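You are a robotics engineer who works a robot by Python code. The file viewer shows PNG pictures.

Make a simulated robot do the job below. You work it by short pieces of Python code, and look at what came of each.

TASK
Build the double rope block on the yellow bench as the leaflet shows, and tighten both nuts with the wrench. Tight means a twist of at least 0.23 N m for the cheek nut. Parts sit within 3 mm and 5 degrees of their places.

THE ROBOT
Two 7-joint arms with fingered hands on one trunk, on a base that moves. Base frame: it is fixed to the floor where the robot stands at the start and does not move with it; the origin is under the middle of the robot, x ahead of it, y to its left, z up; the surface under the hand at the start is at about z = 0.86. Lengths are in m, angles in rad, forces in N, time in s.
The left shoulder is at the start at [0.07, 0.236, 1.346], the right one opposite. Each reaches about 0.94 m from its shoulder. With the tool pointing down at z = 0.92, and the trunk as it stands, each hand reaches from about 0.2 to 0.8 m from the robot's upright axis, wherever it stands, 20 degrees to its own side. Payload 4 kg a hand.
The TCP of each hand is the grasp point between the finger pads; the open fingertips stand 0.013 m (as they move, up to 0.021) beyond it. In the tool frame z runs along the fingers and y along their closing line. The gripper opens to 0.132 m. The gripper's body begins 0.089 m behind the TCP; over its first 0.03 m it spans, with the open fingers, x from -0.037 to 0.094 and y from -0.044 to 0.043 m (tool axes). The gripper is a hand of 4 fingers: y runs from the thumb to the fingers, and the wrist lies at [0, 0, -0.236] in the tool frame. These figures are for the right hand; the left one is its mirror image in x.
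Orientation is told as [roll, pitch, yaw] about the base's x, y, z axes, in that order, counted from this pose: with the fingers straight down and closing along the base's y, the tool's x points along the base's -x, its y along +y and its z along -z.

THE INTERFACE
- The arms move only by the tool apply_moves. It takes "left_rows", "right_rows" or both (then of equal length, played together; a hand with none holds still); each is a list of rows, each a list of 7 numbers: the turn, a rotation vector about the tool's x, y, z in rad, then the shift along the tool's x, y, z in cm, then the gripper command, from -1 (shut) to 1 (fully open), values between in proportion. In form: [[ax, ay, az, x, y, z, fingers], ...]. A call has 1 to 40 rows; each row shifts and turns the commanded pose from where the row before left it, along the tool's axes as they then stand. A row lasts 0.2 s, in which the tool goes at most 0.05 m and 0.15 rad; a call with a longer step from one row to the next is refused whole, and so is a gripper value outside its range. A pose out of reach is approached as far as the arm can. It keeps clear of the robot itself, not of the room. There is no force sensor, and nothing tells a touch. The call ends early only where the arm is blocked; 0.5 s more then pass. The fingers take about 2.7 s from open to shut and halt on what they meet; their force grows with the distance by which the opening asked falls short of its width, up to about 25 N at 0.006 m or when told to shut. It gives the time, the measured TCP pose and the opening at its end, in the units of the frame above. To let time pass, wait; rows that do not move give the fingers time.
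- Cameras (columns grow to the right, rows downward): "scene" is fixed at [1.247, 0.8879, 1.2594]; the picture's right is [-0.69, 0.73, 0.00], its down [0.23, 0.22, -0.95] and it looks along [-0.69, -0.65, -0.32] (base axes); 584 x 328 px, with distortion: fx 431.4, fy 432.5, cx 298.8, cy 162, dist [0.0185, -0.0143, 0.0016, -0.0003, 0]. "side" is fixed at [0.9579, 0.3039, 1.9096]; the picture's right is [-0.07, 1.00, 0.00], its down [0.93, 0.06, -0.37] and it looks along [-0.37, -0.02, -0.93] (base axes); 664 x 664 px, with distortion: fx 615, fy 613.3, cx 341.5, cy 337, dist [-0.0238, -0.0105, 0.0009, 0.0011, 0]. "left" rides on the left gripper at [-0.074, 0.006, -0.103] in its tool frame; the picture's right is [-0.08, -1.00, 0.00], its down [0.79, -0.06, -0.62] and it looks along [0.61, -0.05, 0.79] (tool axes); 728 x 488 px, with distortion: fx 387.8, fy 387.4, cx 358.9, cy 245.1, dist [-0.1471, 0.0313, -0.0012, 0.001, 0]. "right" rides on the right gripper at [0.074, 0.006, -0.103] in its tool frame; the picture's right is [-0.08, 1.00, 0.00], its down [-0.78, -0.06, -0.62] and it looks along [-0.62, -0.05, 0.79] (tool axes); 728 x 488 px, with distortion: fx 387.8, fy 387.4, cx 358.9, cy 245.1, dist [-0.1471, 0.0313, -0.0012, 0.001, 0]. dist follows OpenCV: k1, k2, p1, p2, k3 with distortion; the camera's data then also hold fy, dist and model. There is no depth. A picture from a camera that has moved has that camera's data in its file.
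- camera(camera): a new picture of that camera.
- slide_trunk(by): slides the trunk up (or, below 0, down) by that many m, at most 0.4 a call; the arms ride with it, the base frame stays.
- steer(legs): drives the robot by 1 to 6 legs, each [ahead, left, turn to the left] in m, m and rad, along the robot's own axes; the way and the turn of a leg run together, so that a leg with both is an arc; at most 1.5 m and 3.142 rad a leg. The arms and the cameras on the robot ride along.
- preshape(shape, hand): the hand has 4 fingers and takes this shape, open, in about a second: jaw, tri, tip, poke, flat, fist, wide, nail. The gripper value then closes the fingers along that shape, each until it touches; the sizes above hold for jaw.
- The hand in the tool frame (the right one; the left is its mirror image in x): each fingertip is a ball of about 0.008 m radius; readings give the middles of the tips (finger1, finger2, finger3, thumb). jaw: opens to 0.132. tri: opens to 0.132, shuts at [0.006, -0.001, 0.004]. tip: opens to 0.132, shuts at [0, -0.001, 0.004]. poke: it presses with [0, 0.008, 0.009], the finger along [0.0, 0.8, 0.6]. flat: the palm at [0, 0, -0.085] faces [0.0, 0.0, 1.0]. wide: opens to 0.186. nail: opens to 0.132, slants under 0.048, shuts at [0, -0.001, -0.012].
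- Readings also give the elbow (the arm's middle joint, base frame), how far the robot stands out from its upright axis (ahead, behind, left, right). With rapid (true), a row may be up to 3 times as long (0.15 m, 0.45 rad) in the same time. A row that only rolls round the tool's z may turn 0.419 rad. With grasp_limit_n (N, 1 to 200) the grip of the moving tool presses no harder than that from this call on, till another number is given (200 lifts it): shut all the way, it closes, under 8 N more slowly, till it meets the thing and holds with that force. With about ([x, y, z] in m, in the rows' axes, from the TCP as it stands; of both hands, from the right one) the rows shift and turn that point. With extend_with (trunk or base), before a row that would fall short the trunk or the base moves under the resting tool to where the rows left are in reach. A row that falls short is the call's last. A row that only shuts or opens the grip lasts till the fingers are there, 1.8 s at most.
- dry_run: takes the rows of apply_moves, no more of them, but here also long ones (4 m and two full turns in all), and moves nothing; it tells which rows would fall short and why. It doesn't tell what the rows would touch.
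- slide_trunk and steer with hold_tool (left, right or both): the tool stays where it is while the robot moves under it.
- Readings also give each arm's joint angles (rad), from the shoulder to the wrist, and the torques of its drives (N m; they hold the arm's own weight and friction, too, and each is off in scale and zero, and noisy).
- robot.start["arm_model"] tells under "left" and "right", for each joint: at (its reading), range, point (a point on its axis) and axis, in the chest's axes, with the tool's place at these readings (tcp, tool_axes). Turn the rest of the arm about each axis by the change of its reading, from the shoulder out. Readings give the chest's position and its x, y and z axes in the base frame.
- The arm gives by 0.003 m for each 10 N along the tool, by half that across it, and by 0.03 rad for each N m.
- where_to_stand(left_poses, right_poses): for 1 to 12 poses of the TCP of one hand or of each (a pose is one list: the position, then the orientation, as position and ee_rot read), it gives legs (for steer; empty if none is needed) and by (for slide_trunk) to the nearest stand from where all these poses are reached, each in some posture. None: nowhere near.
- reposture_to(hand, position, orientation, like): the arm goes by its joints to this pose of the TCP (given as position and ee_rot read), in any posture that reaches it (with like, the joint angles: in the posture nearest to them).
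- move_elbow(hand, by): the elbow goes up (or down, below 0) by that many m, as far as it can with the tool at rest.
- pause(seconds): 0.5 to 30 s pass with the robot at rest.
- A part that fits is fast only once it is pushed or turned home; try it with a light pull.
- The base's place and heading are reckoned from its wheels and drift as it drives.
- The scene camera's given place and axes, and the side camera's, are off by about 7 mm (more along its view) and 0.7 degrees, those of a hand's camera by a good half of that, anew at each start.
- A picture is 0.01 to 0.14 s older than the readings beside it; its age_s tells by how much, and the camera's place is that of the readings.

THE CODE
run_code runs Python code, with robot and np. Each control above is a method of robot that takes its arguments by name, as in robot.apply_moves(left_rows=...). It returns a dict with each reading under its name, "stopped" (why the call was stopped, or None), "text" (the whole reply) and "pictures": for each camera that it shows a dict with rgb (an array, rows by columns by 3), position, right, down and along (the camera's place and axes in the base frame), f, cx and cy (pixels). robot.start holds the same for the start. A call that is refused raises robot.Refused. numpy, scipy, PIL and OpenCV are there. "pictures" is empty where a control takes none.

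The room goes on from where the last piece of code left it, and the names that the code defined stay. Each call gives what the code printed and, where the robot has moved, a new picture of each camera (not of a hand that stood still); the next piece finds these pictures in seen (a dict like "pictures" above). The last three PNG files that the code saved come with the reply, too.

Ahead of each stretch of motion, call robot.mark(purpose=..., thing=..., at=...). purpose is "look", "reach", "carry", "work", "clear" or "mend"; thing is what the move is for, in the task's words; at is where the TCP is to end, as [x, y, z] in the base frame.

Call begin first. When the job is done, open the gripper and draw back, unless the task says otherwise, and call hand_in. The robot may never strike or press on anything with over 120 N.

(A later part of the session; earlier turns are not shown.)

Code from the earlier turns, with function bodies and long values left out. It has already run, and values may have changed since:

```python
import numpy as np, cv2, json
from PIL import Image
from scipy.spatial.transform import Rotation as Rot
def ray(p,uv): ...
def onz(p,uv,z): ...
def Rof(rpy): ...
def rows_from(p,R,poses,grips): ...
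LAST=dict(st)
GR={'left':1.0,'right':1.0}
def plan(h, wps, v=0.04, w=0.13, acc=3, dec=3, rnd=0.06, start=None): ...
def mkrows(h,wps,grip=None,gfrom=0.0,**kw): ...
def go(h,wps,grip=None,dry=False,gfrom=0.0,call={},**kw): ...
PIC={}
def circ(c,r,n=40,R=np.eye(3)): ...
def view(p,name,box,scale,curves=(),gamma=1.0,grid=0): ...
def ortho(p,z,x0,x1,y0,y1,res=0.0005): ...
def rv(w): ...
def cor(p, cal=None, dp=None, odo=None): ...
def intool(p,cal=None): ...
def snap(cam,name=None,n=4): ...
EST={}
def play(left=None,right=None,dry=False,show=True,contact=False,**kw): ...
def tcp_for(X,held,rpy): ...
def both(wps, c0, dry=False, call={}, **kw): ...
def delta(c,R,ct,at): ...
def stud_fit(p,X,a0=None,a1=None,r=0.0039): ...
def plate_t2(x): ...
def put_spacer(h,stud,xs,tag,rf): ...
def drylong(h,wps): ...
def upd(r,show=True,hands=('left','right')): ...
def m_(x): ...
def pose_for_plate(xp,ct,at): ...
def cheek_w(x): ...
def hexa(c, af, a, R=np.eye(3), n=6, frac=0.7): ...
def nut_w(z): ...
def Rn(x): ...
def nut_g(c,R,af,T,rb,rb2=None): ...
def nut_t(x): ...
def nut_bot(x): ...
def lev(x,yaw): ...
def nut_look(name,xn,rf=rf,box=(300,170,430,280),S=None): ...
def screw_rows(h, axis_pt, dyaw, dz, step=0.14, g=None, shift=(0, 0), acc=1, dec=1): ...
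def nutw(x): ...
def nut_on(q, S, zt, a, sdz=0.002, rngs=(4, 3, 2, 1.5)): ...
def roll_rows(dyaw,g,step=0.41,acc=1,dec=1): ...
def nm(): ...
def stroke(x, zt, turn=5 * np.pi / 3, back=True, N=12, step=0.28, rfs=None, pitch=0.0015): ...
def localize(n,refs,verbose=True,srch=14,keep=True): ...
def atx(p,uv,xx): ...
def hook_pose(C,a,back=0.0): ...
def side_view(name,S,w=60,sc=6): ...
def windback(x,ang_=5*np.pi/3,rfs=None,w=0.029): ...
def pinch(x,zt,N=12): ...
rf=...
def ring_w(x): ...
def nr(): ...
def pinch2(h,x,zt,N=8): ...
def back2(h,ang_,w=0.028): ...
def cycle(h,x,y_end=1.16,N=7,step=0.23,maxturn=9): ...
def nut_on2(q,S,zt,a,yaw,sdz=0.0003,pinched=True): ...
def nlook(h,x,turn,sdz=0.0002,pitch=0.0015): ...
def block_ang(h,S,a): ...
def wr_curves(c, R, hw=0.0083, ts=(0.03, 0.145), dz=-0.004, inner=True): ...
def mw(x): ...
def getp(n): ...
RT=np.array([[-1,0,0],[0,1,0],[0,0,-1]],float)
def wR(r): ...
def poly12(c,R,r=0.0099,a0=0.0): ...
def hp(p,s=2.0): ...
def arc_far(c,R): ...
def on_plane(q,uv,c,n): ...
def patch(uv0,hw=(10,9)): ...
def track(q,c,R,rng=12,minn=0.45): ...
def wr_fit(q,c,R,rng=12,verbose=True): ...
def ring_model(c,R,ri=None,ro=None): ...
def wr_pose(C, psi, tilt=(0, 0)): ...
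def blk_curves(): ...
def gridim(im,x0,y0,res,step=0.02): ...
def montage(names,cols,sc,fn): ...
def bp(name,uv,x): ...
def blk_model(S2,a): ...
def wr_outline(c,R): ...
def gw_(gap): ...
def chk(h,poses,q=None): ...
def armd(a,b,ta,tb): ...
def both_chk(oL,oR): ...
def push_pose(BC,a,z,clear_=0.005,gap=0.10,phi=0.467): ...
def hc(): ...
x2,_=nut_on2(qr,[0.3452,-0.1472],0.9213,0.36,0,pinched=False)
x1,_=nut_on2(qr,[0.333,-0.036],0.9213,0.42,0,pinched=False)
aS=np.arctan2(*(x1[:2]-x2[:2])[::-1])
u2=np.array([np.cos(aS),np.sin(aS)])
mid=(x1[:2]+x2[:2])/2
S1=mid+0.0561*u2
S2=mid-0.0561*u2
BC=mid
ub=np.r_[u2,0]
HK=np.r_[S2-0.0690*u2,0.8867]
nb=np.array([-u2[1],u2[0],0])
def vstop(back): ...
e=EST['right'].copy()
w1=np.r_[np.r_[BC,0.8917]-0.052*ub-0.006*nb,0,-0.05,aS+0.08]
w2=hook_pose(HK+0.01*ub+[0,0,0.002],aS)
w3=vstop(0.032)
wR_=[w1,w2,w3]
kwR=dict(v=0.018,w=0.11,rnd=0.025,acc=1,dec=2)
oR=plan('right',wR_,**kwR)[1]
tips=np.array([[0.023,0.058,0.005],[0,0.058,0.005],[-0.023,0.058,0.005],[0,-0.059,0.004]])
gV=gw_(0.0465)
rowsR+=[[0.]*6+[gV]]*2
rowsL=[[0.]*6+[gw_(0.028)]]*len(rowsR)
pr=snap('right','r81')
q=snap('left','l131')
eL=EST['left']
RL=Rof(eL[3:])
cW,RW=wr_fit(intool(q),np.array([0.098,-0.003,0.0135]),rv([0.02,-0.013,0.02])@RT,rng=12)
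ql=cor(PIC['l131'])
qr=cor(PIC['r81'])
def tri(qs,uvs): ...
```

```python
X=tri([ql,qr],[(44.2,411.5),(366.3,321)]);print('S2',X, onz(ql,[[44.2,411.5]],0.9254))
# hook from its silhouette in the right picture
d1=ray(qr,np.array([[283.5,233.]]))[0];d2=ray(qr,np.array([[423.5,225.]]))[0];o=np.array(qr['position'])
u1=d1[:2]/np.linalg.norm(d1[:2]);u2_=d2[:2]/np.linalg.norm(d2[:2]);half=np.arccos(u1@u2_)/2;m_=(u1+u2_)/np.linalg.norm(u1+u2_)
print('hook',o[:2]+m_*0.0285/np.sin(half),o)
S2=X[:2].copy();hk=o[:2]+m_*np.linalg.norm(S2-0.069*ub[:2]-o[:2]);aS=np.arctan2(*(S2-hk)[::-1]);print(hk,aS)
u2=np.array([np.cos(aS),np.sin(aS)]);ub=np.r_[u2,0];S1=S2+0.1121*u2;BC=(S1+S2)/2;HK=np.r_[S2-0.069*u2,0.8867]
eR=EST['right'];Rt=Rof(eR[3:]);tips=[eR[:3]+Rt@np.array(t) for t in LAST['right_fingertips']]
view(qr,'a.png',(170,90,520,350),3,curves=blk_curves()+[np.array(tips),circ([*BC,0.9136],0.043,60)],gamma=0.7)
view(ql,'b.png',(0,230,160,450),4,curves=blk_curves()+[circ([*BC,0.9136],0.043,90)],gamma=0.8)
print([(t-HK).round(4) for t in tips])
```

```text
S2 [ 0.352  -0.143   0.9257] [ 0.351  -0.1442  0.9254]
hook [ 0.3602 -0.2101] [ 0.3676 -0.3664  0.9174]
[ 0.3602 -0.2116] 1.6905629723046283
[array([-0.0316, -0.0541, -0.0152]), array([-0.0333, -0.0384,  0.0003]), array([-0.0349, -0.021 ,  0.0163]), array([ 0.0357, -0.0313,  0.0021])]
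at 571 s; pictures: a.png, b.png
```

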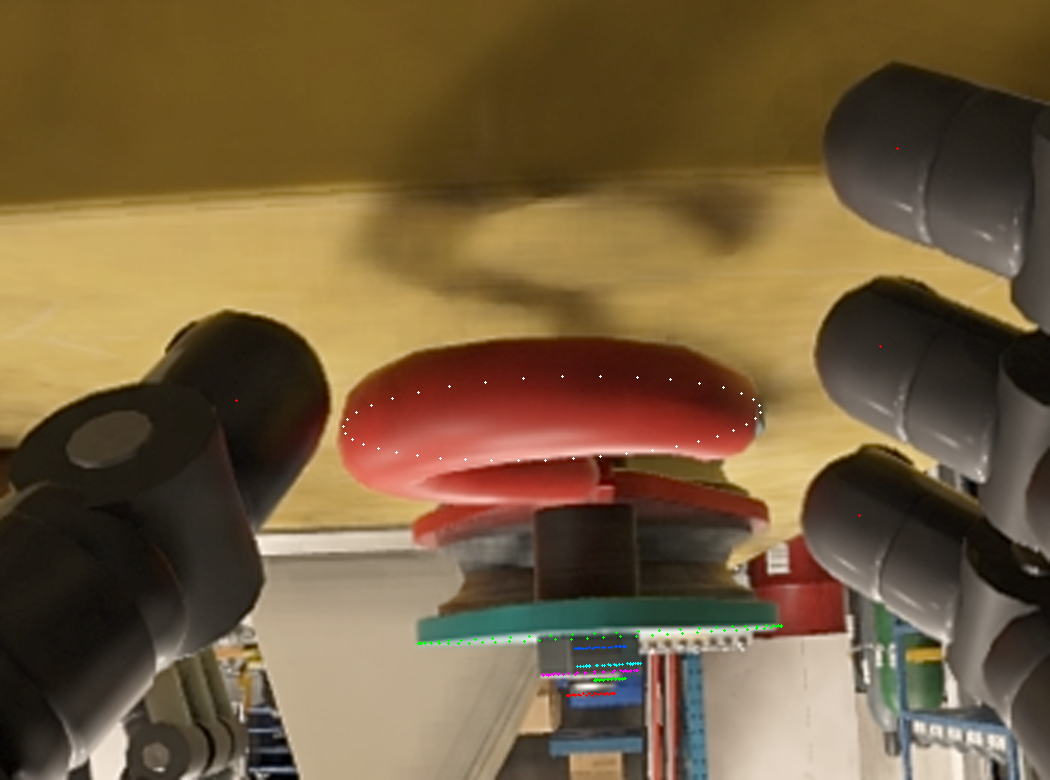

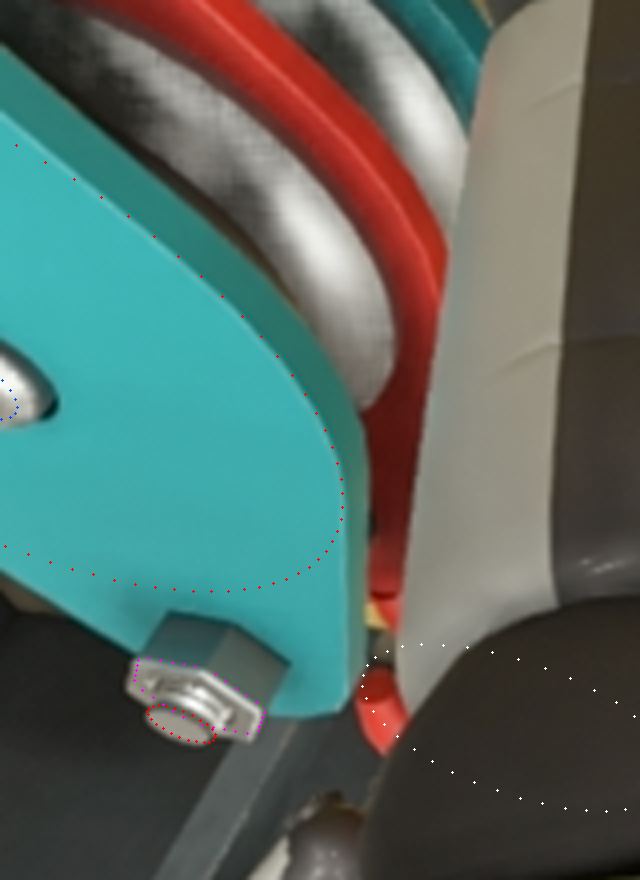

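```python
S2=np.array([0.3517,-0.1435]);S1=S2+0.1121*u2;BC=(S1+S2)/2;HK=np.r_[S2-0.069*u2,0.8867]
gV=gw_(0.028)
Tr=hook_pose(HK-0.0305*ub-[0,0,0.0008],aS);print(Tr,EST['right'])
e=EST['left'].copy();RL=Rof(e[3:]);Cw=e[:3]+RL@cW;Rww=RL@RW;Hc=Cw+Rww@[0.0985,0,-0.0067]
Tl=tcp_for(Hc,np.array([0,-0.0015,0.0028]),np.array([0.04,-0.003,1.566]));print(Tl)
rowsL=mkrows('left',[Tl],v=0.0045,acc=0,dec=1);rowsR=mkrows('right',[Tr],grip=gV,v=0.0022,acc=0,dec=0)
robot.mark(purpose='mend',thing='wrench (regrip it more lightly); right hand steadies the hook',at=[float(v) for v in Tl[:3]])
play(left=rowsL,right=rowsR)
print(LAST['left_fingertips'],LAST['right_fingertips'])
q=snap('left','l132')
cW,RW=wr_fit(intool(q),Rof(Tl[3:]).T@(Cw-Tl[:3]),Rof(Tl[3:]).T@Rww,rng=6);hc()
pr=snap('right','r82');localize('r82',['r1','r4','l34','l52','r29','r67','r69','r70','r73','r81'],keep=False);qr=cor(pr)
eR=EST['right'];Rt=Rof(eR[3:]);tips=[eR[:3]+Rt@np.array(t) for t in LAST['right_fingertips']];print([(t-HK).round(4) for t in tips])
view(qr,'a.png',(170,90,520,400),3,curves=blk_curves()[:1]+blk_curves()[5:]+[np.array(tips),circ([*BC,0.9136],0.043,60)],gamma=0.7)
```

```text
[ 0.3635 -0.2454  0.8892  0.     -0.75    1.6906] [ 0.3579 -0.249   0.8906 -0.0074 -0.7497  1.6821]
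[ 0.508  -0.0313  0.8791  0.04   -0.003   1.566 ]
left [0.5066, -0.0338, 0.8789] [0.04, 0.001, 1.567] gap 0.0269 q [1.543, 0.188, -2.023, 1.63, -1.107, -0.017, 0.195] clr 0.086
right [0.362, -0.2477, 0.8884] [-0.007, -0.748, 1.686] gap 0.0295 q [1.415, 1.037, -2.035, 1.691, -0.831, 0.586, -1.354] clr 0.327
t 572.6 chest z 1.3434
 read-plan [-0.5 -1.3 -0.2  0.   4.   3.6]
 read-plan [-0.  -1.5 -0.8 -7.   2.  -1.9]
[[-0.0237, 0.0223, 0.0058], [-0.0005, 0.0217, 0.0047], [0.0226, 0.0219, 0.0058], [0.0001, -0.0238, 0.0038]] [[0.0229, 0.0223, 0.0056], [0.0002, 0.0233, 0.0042], [-0.0227, 0.0218, 0.0048], [0.0001, -0.0232, 0.0023]]
ring top [ 0.0982 -0.001  -0.0029] rot [ 0.07  -0.013  0.004] +- [0.0002 0.     0.0003 0.0089 0.0021 0.0007] ncc [0.93, 0.93, 0.83, 0.89, 0.91, 0.88, 0.96] res 0.07
handle centre in tool [array([ 0.0231, -0.0017,  0.0025]), array([ 0.0001, -0.0018,  0.0025]), array([-0.0229, -0.0019,  0.0025])]
r82 dp [-0.   0.4  0.4  0.2  1.2  2.2] +- [0.1 0.1 0.  0.1 0.2 0.4] res 0.89 TCP [ 0.3628 -0.2468  0.8889 -0.0052 -0.7487  1.6911]
[array([-0.0177, -0.0503, -0.0176]), array([-0.0206, -0.0348, -0.0011]), array([-0.0212, -0.0176,  0.0141]), array([ 0.0257, -0.0306,  0.0005])]
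at 573 s; pictures: scene, right, left, side, a.png
```

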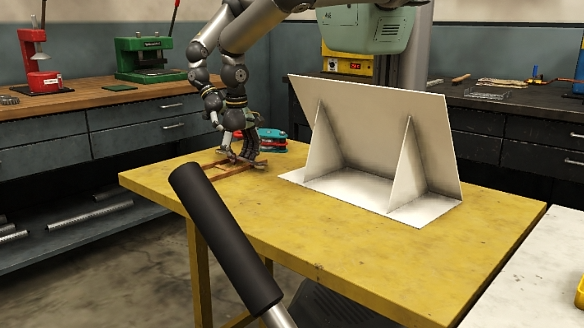

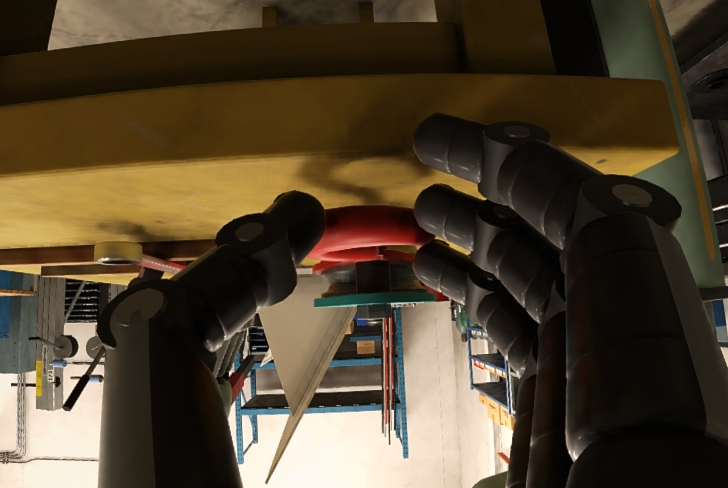

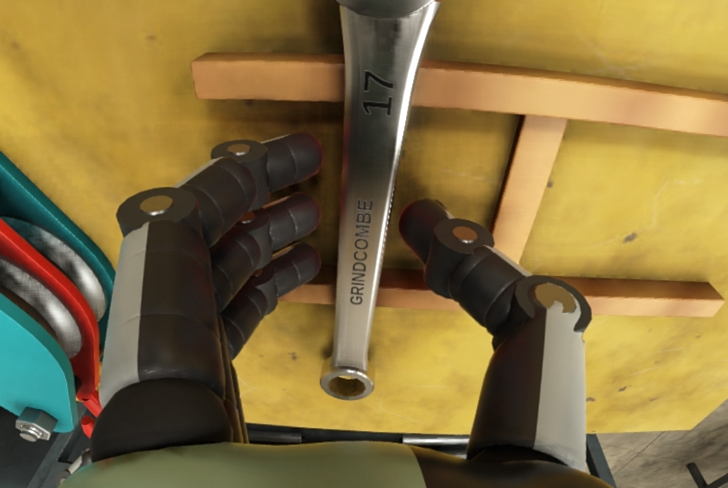

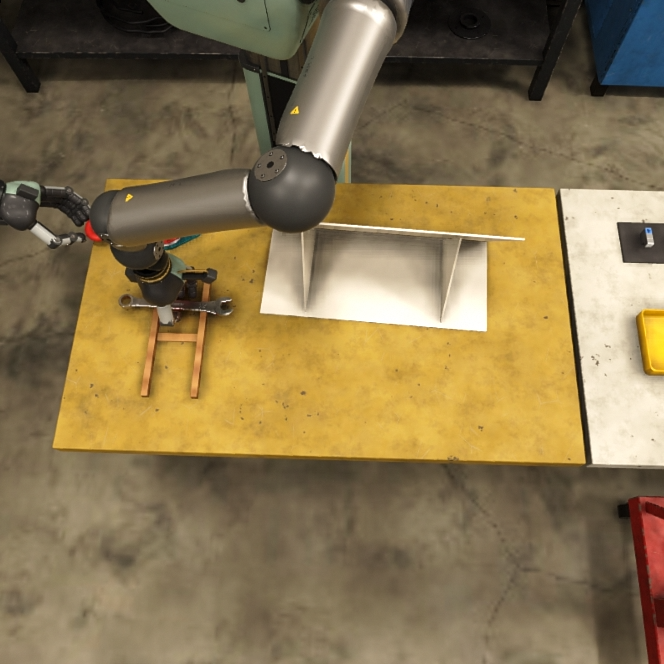

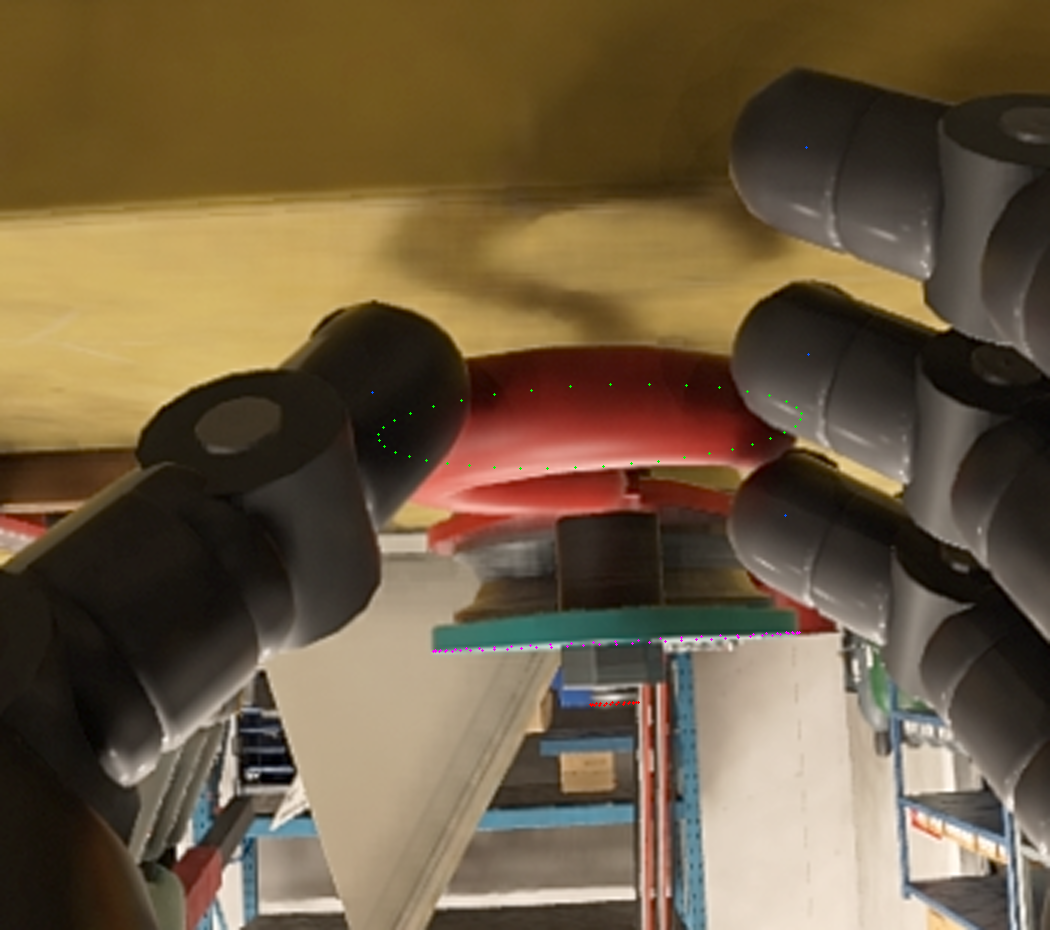

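```python
play(left=[[0.]*6+[-1.0]]*2,grasp_limit_n=6)
print(LAST['left_fingertips'])
q=snap('left','l133',n=1);cW,RW=wr_fit(intool(q),cW,RW,rng=5);hc()
e=EST['left'].copy();R_=Rof(e[3:])
ps=[(e[:3]+[0,0,d],R_) for d in(0.002,0.005,0.007)]
play(left=rows_from(e[:3],R_,ps,[-1.0]*len(ps)))
hist=[]
for i in range(3):
    q=snap('left','l134_%d'%i,n=1);hist.append((LAST['t'],LAST['left_finger_gap'],LAST['left_fingertips'],q))
    if i<2: upd(robot.pause(seconds=2.0),show=False)
for t,g_,tp,q in hist:
    print(t,g_,tp);cW,RW=wr_fit(intool(q),cW,RW,rng=4);hc()
```

```text
left [0.5074, -0.0333, 0.8812] [0.041, 0.002, 1.57] gap 0.0092 q [1.545, 0.188, -2.021, 1.63, -1.108, -0.016, 0.197] clr 0.088
t 574.3 chest z 1.3435
 read-plan [ 0.5 -0.3  2.2  1.   3.4  5.2]
[[-0.0233, 0.0118, 0.0055], [-0.0009, 0.0108, 0.0049], [0.0232, 0.0104, 0.005], [0.0004, -0.0143, 0.0037]]
ring top [ 0.098  -0.0013 -0.0016] rot [ 0.072 -0.013 -0.004] +- [0.0002 0.     0.0003 0.0091 0.0021 0.0007] ncc [0.92, 0.93, 0.8, 0.89, 0.89, 0.9, 0.97] res 0.37
handle centre in tool [array([ 0.0229, -0.0014,  0.0037]), array([-0.0001, -0.0013,  0.0037]), array([-0.0231, -0.0013,  0.0037])]
left [0.5066, -0.0323, 0.8868] [0.041, 0.002, 1.57] gap 0.0077 q [1.555, 0.194, -2.014, 1.646, -1.117, -0.012, 0.204] clr 0.091
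t 575.7 chest z 1.3434
 read-plan [-0.5  0.8 -0.1  0.6  2.   3.1]
575.7 0.0077 [[-0.0241, 0.0088, 0.0033], [-0.0003, 0.0092, 0.0033], [0.0232, 0.0071, 0.0044], [0.0005, -0.0108, 0.0014]]
ring top [ 0.0989 -0.0036  0.0037] rot [-0.03  -0.    -0.016] +- [0.0002 0.0001 0.0004 0.0253 0.0042 0.0012] ncc [0.91, 0.9, 0.7, 0.52, 0.46, 0.6, 0.9] res 0.33
handle centre in tool [array([ 0.0239, -0.0022,  0.01  ]), array([ 0.0009, -0.0018,  0.0103]), array([-0.0221, -0.0015,  0.0106])]
577.8 0.0068 [[-0.0241, 0.0088, 0.0033], [-0.0003, 0.0092, 0.0033], [0.0232, 0.0071, 0.0044], [0.0004, -0.0107, 0.0019]]
ring top [ 0.0986 -0.0034  0.0044] rot [ 0.076 -0.013 -0.018] +- [0.0002 0.0001 0.0003 0.0093 0.0024 0.0007] ncc [0.92, 0.91, 0.62, 0.48, 0.5, 0.92] res 0.12
handle centre in tool [array([ 0.0235, -0.0025,  0.0099]), array([ 0.0005, -0.0021,  0.0099]), array([-0.0225, -0.0017,  0.01  ])]
579.8 0.0068 [[-0.0241, 0.0088, 0.0033], [-0.0003, 0.0092, 0.0033], [0.0232, 0.0071, 0.0044], [0.0004, -0.0107, 0.0019]]
ring top [ 0.0986 -0.0034  0.0045] rot [ 0.076 -0.012 -0.018] +- [0.0002 0.0001 0.0003 0.0094 0.0024 0.0007] ncc [0.92, 0.91, 0.63, 0.48, 0.51, 0.92] res 0.13
handle centre in tool [array([ 0.0235, -0.0025,  0.01  ]), array([ 0.0005, -0.0021,  0.01  ]), array([-0.0225, -0.0017,  0.01  ])]
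at 580 s; pictures: scene, left, side
```

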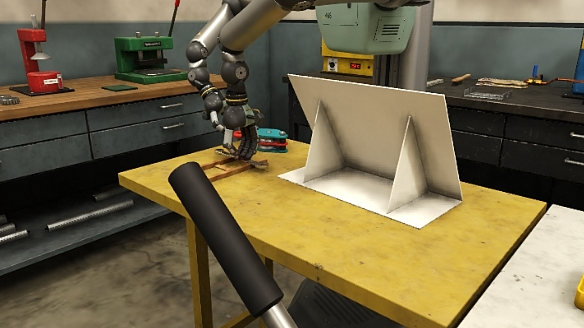

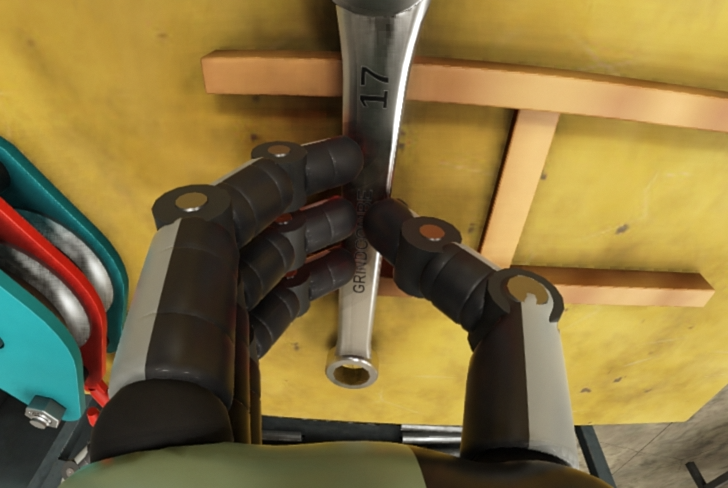

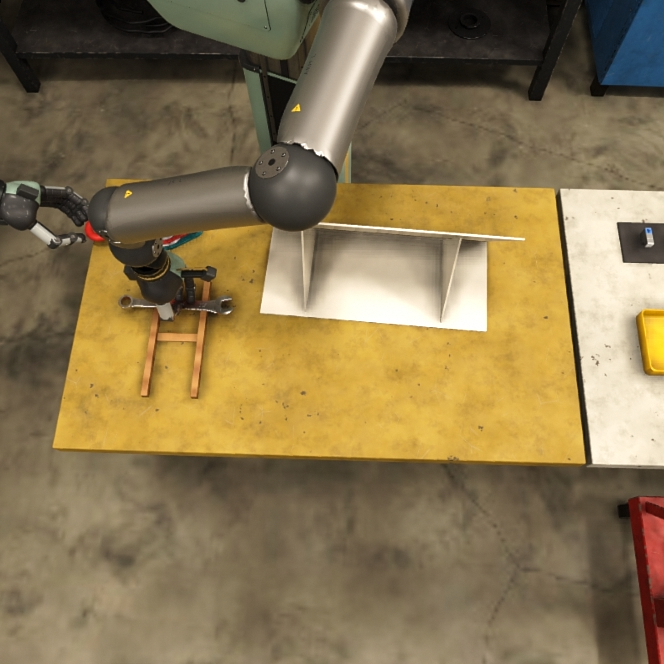

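```python
ims=[view(PIC[n],None,(270,120,450,310),3.6,gamma=0.55) for n in['l132','l133','l128','l134_0']]
Image.fromarray(np.vstack([np.hstack(ims[:2]),np.hstack(ims[2:])])).save('a.png')
print([PIC[n]['age_s'] for n in['l133','l134_0']])
pr=snap('right','r83');view(pr,'b.png',(80,220,280,300),6,gamma=0.6)
c=snap('scene','c9');view(c,'c.png',(205,120,295,185),13,gamma=0.7)
```

```text
[0.021, 0.024]
at 580 s; pictures: a.png, b.png, c.png
```

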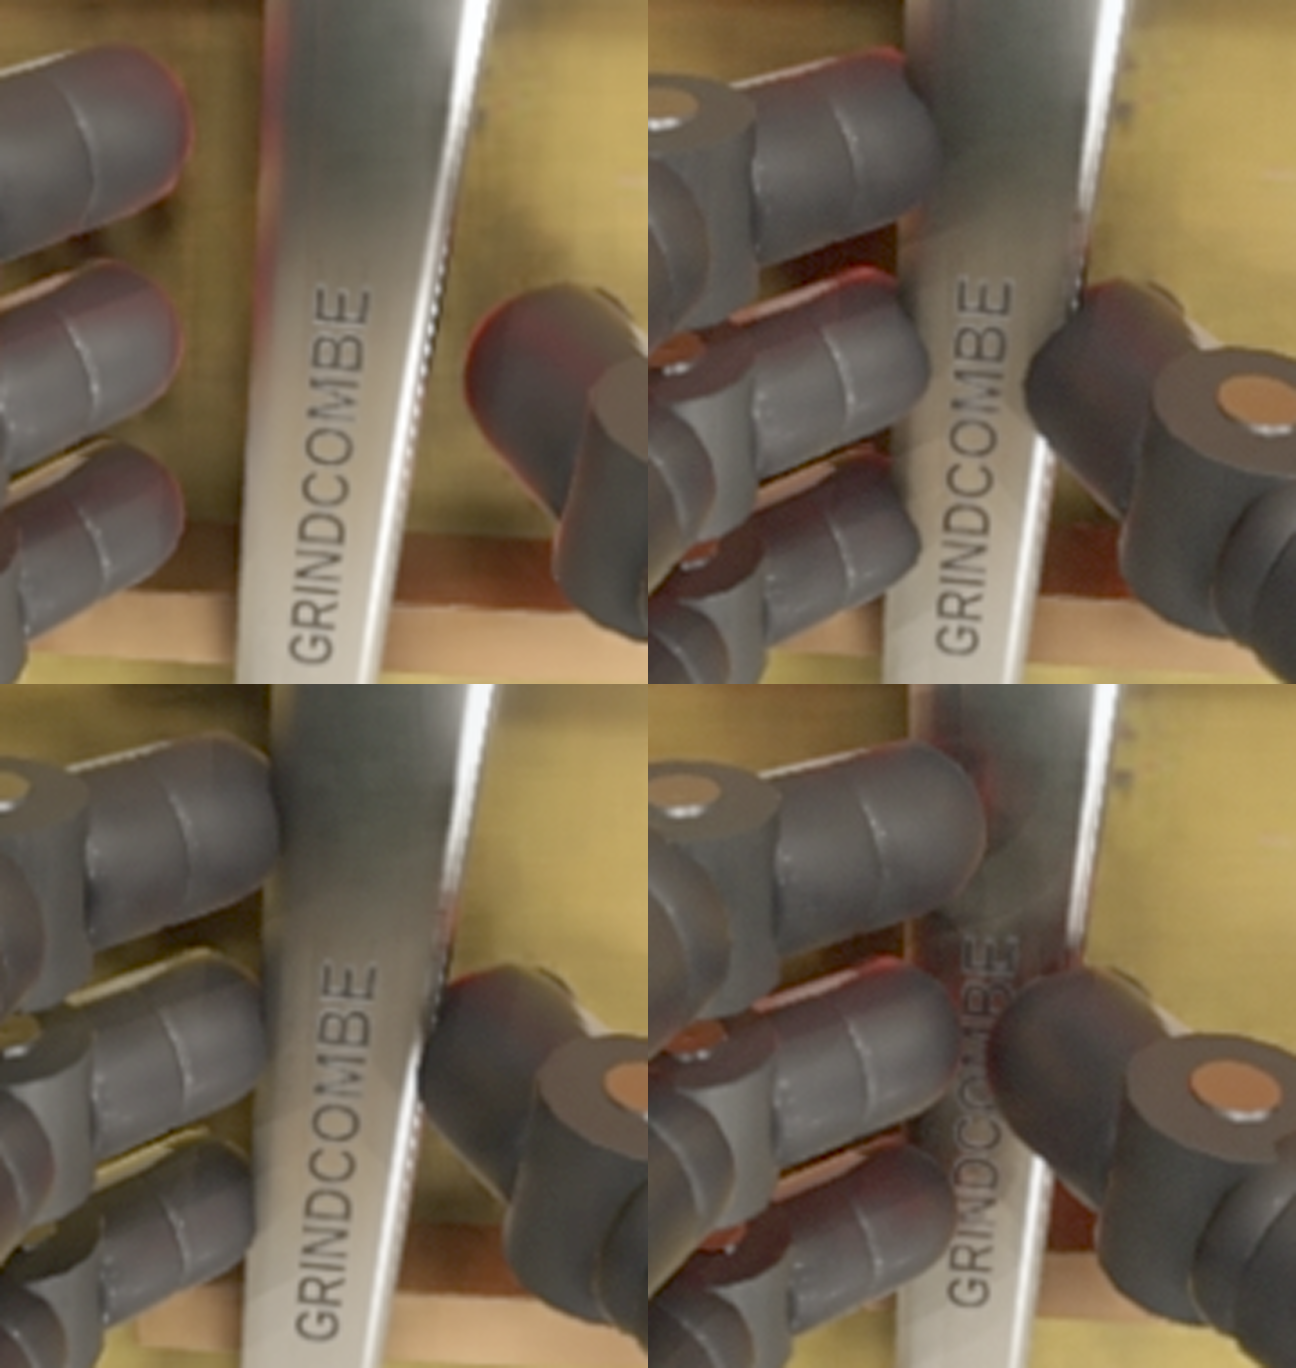

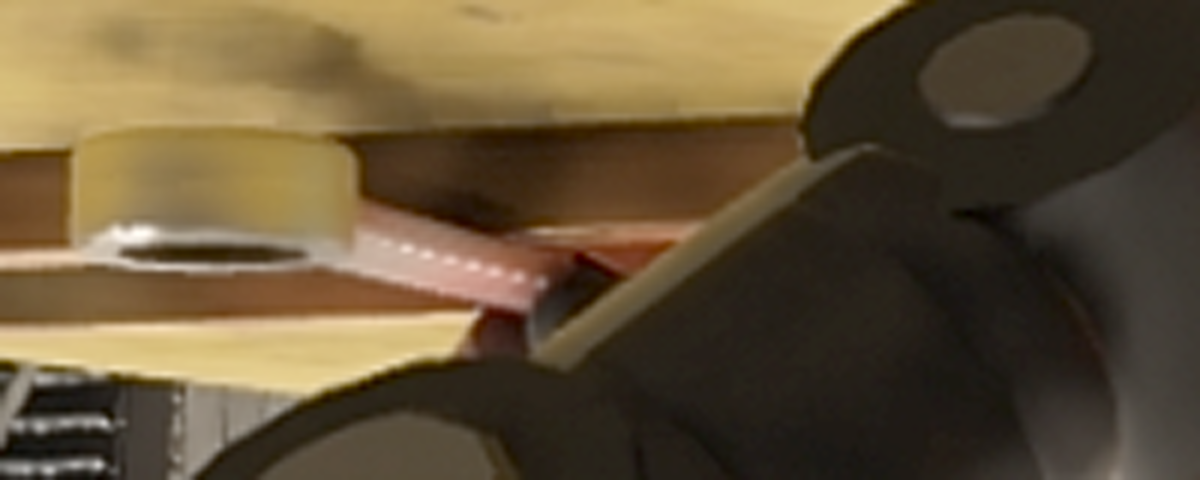

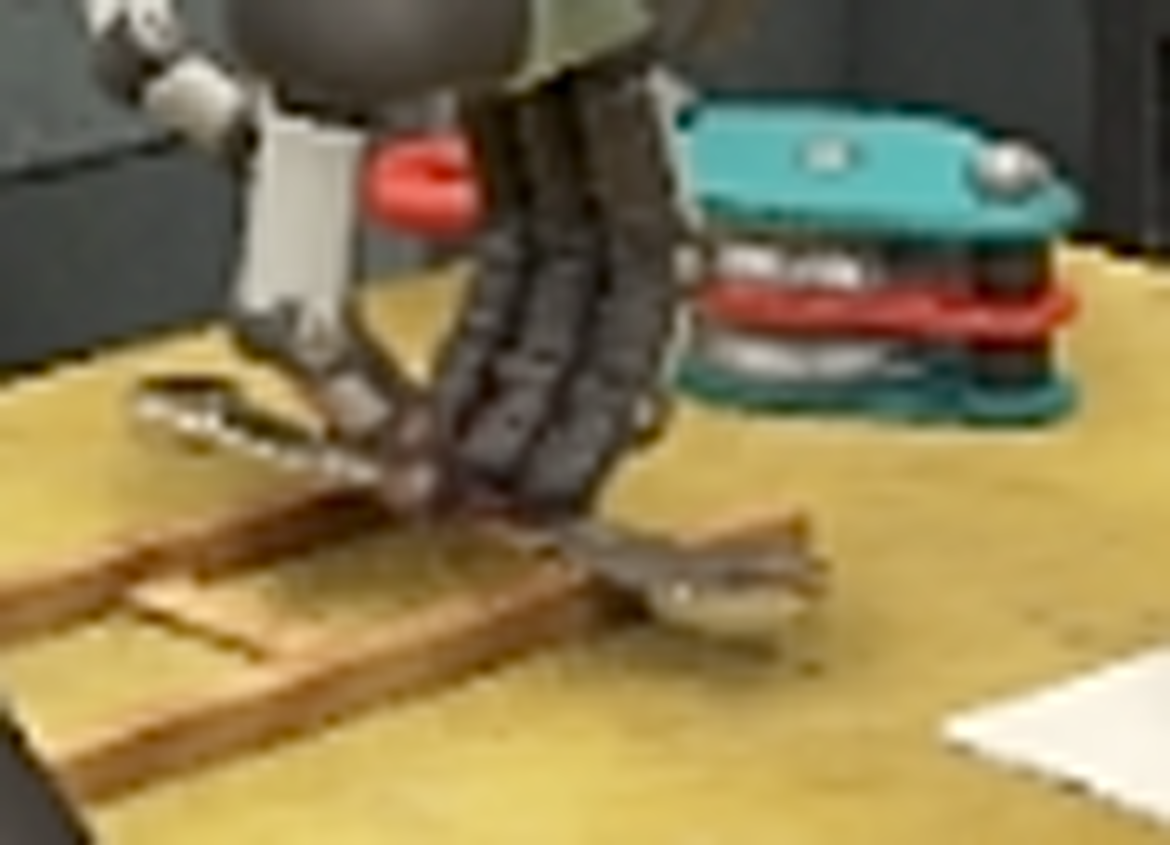

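```python
print(LAST['left_joint torques'],LAST['left_position'])
for n in['l5','l6','l7b','l11','l12','l14','l28','l33','l34','l35b','l40','l19','l21','r7','r9','r31','r32','r40','r50','r60']:
    t=PIC[n]['tips'];print(n,t[1].round(4),t[3].round(4),'dist',np.linalg.norm(t[1]-t[3]).round(4),'outer',t[0][1:].round(4))
ims=[view(PIC[n],None,(270,150,460,300),3.3,gamma=0.55) for n in['l6','l34','l124','l57']]
Image.fromarray(np.vstack([np.hstack(ims[:2]),np.hstack(ims[2:])])).save('a.png')
```

```text
[18.91, 0.48, 8.26, 0.35, 0.2, -0.1, -0.09] [0.5067, -0.0325, 0.8869]
l5 [0.     0.0183 0.0043] [ 0.0005 -0.0218  0.0025] dist 0.0401 outer [ 0.1016 -0.0112]
l6 [-0.0001  0.0147  0.0057] [-0.0003 -0.0189  0.0032] dist 0.0337 outer [ 0.0877 -0.0013]
l7b [-0.0001  0.0147  0.0057] [-0.0003 -0.0189  0.0032] dist 0.0337 outer [ 0.0877 -0.0013]
l11 [-0.0004  0.0426  0.0046] [-0.0005 -0.0443  0.0031] dist 0.0869 outer [0.0352 0.0053]
l12 [-0.0004  0.0426  0.0046] [-0.0005 -0.0443  0.0031] dist 0.0869 outer [0.0352 0.0053]
l14 [-0.0004  0.0426  0.0046] [-0.0005 -0.0443  0.0031] dist 0.0869 outer [0.0352 0.0053]
l28 [0.0001 0.0153 0.0051] [ 0.0005 -0.0179  0.0038] dist 0.0332 outer [ 0.0959 -0.0073]
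l33 [-0.0009  0.0167  0.0047] [ 0.     -0.0174  0.0046] dist 0.0341 outer [ 0.0948 -0.0056]
l34 [0.0004 0.0162 0.0065] [ 0.     -0.0174  0.0046] dist 0.0337 outer [ 0.0905 -0.0028]
l35b [0.0004 0.0162 0.0065] [ 0.     -0.0174  0.0046] dist 0.0337 outer [ 0.0905 -0.0028]
l40 [0.0007 0.0428 0.0043] [ 0.0005 -0.0435  0.0027] dist 0.0863 outer [0.0358 0.0047]
l19 [0.0001 0.047  0.0055] [ 0.     -0.0507  0.0033] dist 0.0977 outer [0.0836 0.0024]
l21 [0.0001 0.047  0.0055] [ 0.     -0.05    0.0034] dist 0.097 outer [0.0836 0.0024]
r7 [0.0001 0.0154 0.0059] [ 0.0007 -0.0168  0.0029] dist 0.0323 outer [ 0.0881 -0.0015]
r9 [0.0003 0.0145 0.0053] [-0.0006 -0.0183  0.0042] dist 0.0328 outer [ 0.0871 -0.0009]
r31 [-0.0001  0.0326  0.0055] [ 0.0007 -0.0371  0.0026] dist 0.0698 outer [ 0.0915 -0.0035]
r32 [-0.0008  0.031   0.0039] [ 0.     -0.0331  0.0031] dist 0.0641 outer [ 0.095  -0.0046]
r40 [ 0.      0.022  -0.0109] [-0.0001 -0.0229 -0.0118] dist 0.0449 outer [ 0.0982 -0.009 ]
r50 [ 0.0001  0.0226 -0.0117] [ 0.0001 -0.024  -0.0132] dist 0.0466 outer [ 0.1014 -0.0107]
r60 [ 0.0002  0.014  -0.0104] [ 0.0004 -0.0162 -0.0139] dist 0.0304 outer [0.0831 0.0018]
at 580 s; pictures: a.png
```

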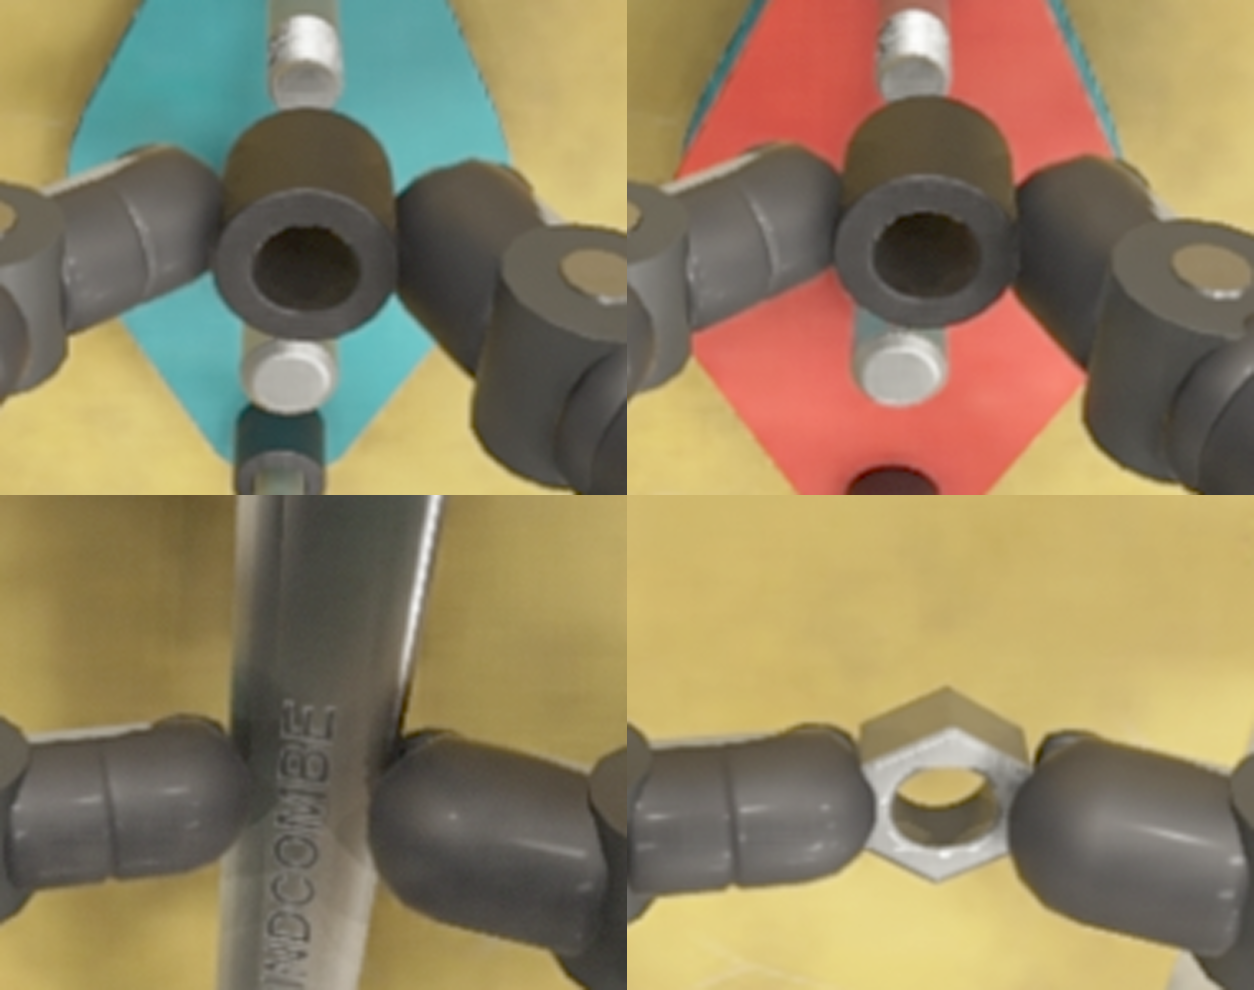

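```python
robot.mark(purpose='mend',thing='wrench (regrip it with a set opening)',at=[0.507,-0.032,0.88])
e=EST['left'].copy();RL=Rof(e[3:]);Cw=e[:3]+RL@cW;Rww=RL@RW;Hc=Cw+Rww@[0.0985,0,-0.0067];yw=Rot.from_matrix(Rww).as_euler('xyz')[2];print(yw)
Tl=tcp_for(Hc,np.array([0,-0.0015,0.0038]),np.array([0.025,-0.003,yw]));print(Tl)
g=gw_(0.026)
play(left=[[0.]*6+[g]],grasp_limit_n=10,show=False)
go('left',[Tl],v=0.0035,acc=0,dec=0)
q=snap('left','l135',n=2);cW,RW=wr_fit(intool(q),Rof(Tl[3:]).T@(Cw-Tl[:3]),Rof(Tl[3:]).T@Rww,rng=6);hc();print(LAST['left_fingertips'])
play(left=[[0.]*6+[gw_(0.0125)]]*2)
print(LAST['left_fingertips'],LAST['left_joint torques'])
q=snap('left','l136',n=2);cW,RW=wr_fit(intool(q),cW,RW,rng=4);hc()
ims=[view(PIC[n],None,(270,120,450,310),3.6,gamma=0.55) for n in['l135','l136']]
Image.fromarray(np.hstack(ims)).save('a.png')
```

```text
1.5890531640358496
[ 0.508  -0.0317  0.8806  0.025  -0.003   1.5891]
left [0.5077, -0.0335, 0.8803] [0.025, -0.007, 1.582] gap 0.0261 q [1.543, 0.182, -2.021, 1.634, -1.117, -0.033, 0.22] clr 0.087
t 581.5 chest z 1.3434
 read-plan [ 0.5 -0.6 -0.3 -0.  -4.  -4.4]
ring top [ 0.0977 -0.001  -0.0032] rot [ 0.056 -0.006 -0.005] +- [0.0002 0.     0.0003 0.0095 0.0021 0.0007] ncc [0.94, 0.93, 0.85, 0.91, 0.9, 0.92, 0.96] res 0.42
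handle centre in tool [array([ 0.0227, -0.001 ,  0.0027]), array([-0.0003, -0.0009,  0.0028]), array([-0.0233, -0.0008,  0.003 ])]
[[-0.0229, 0.0205, 0.0057], [0.0002, 0.0215, 0.0048], [0.0233, 0.0213, 0.0047], [0.0, -0.0229, 0.0041]]
left [0.5063, -0.0333, 0.8802] [0.026, -0.006, 1.583] gap 0.0123 q [1.543, 0.182, -2.019, 1.634, -1.117, -0.031, 0.222] clr 0.087
t 583.0 chest z 1.3434
 read-plan [-1.1 -0.2 -0.3  1.  -1.4 -1.7]
[[-0.0233, 0.0128, 0.0036], [0.0005, 0.0114, 0.0049], [0.0225, 0.0125, 0.0033], [0.0001, -0.0124, 0.0023]] [20.05, 0.91, 8.6, 0.59, -0.06, -0.13, -0.05]
ring top [ 0.0978  0.0017 -0.0024] rot [ 0.061 -0.007  0.009] +- [0.0002 0.     0.0003 0.0093 0.0021 0.0007] ncc [0.93, 0.93, 0.85, 0.85, 0.87, 0.87, 0.96] res 0.38
handle centre in tool [array([0.0227, 0.0007, 0.0034]), array([-0.0003,  0.0005,  0.0036]), array([-0.0233,  0.0003,  0.0037])]
at 583 s; pictures: scene, left, side, a.png
```

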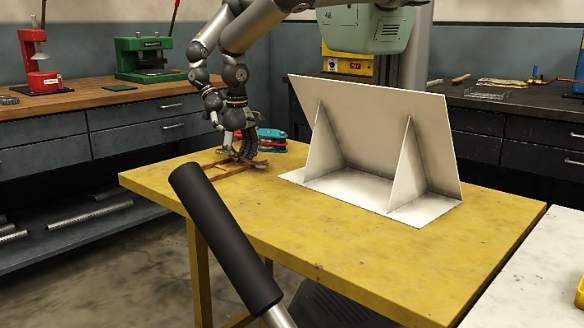

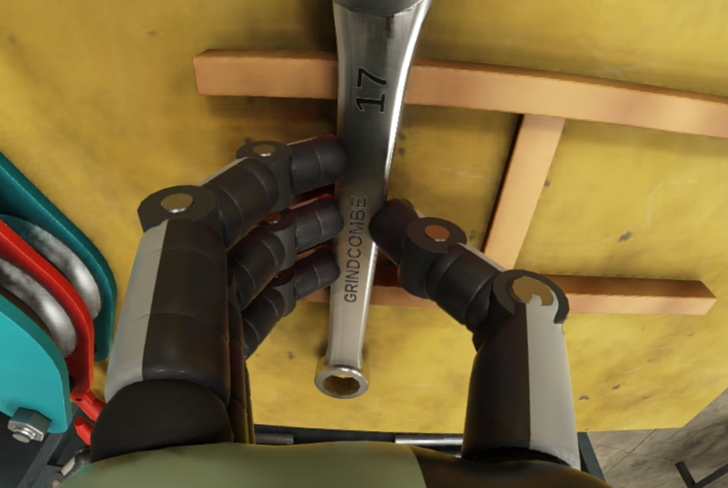

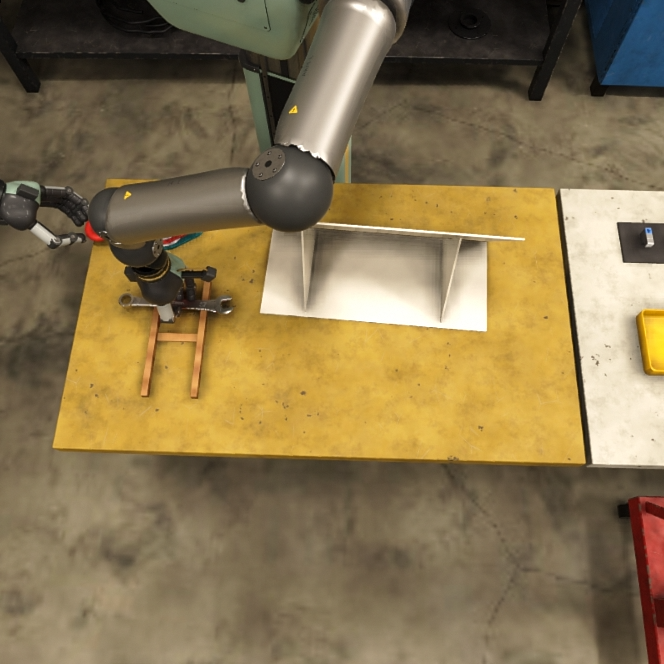

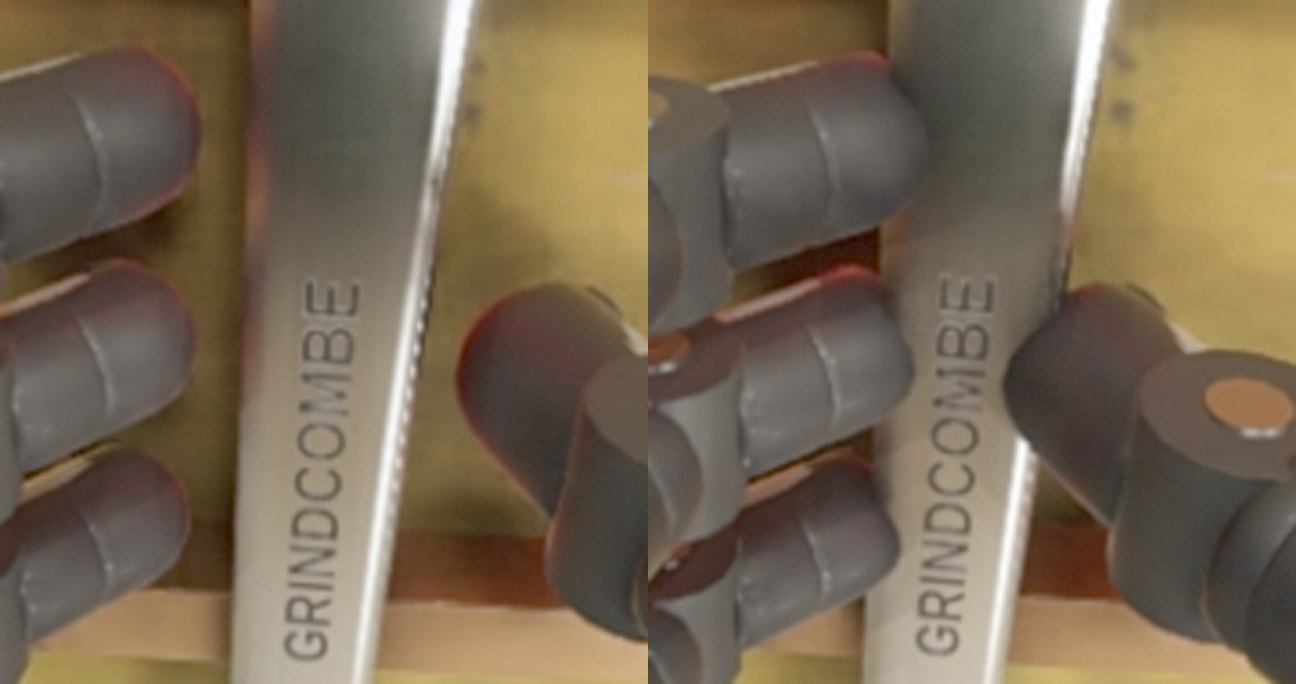

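```python
e=EST['left'].copy();R_=Rof(e[3:]);g=GR['left']
ps=[(e[:3]+[0,0,d],R_) for d in(0.002,0.004)]
play(left=rows_from(e[:3],R_,ps,[g]*len(ps)))
print(LAST['left_fingertips'],LAST['left_joint torques'])
q=snap('left','l137',n=2);c_,R2=wr_fit(intool(q),cW,RW,rng=10);cW,RW=c_,R2;hc()
pr=snap('right','r84')
ims=[view(PIC[n],None,(270,120,450,310),3.6,gamma=0.55) for n in['l136','l137']]
Image.fromarray(np.hstack(ims)).save('a.png')
Image.fromarray(np.vstack([view(PIC[n],None,(80,225,240,290),7,gamma=0.6) for n in['r83','r84']])).save('b.png')
```

```text
left [0.5065, -0.0341, 0.8845] [0.025, -0.006, 1.581] gap 0.0123 q [1.55, 0.182, -2.016, 1.637, -1.122, -0.028, 0.225] clr 0.09
t 583.9 chest z 1.3435
 read-plan [-0.4 -0.9  0.1 -0.4 -0.8 -3. ]
[[-0.0231, 0.0146, 0.0049], [-0.0003, 0.0126, 0.0057], [0.0235, 0.014, 0.0047], [0.0002, -0.0147, 0.0034]] [18.68, 0.37, 7.95, 0.27, 0.05, -0.06, -0.05]
ring top [0.0973 0.0001 0.001 ] rot [-0.001 -0.007  0.004] +- [0.0002 0.     0.0003 0.0094 0.0022 0.0007] ncc [0.94, 0.92, 0.84, 0.91, 0.87, 0.89, 0.96] res 0.17
handle centre in tool [array([ 0.0222, -0.0002,  0.0069]), array([-0.0008, -0.0003,  0.0071]), array([-0.0238, -0.0004,  0.0072])]
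at 585 s; pictures: scene, left, side, a.png, b.png
```

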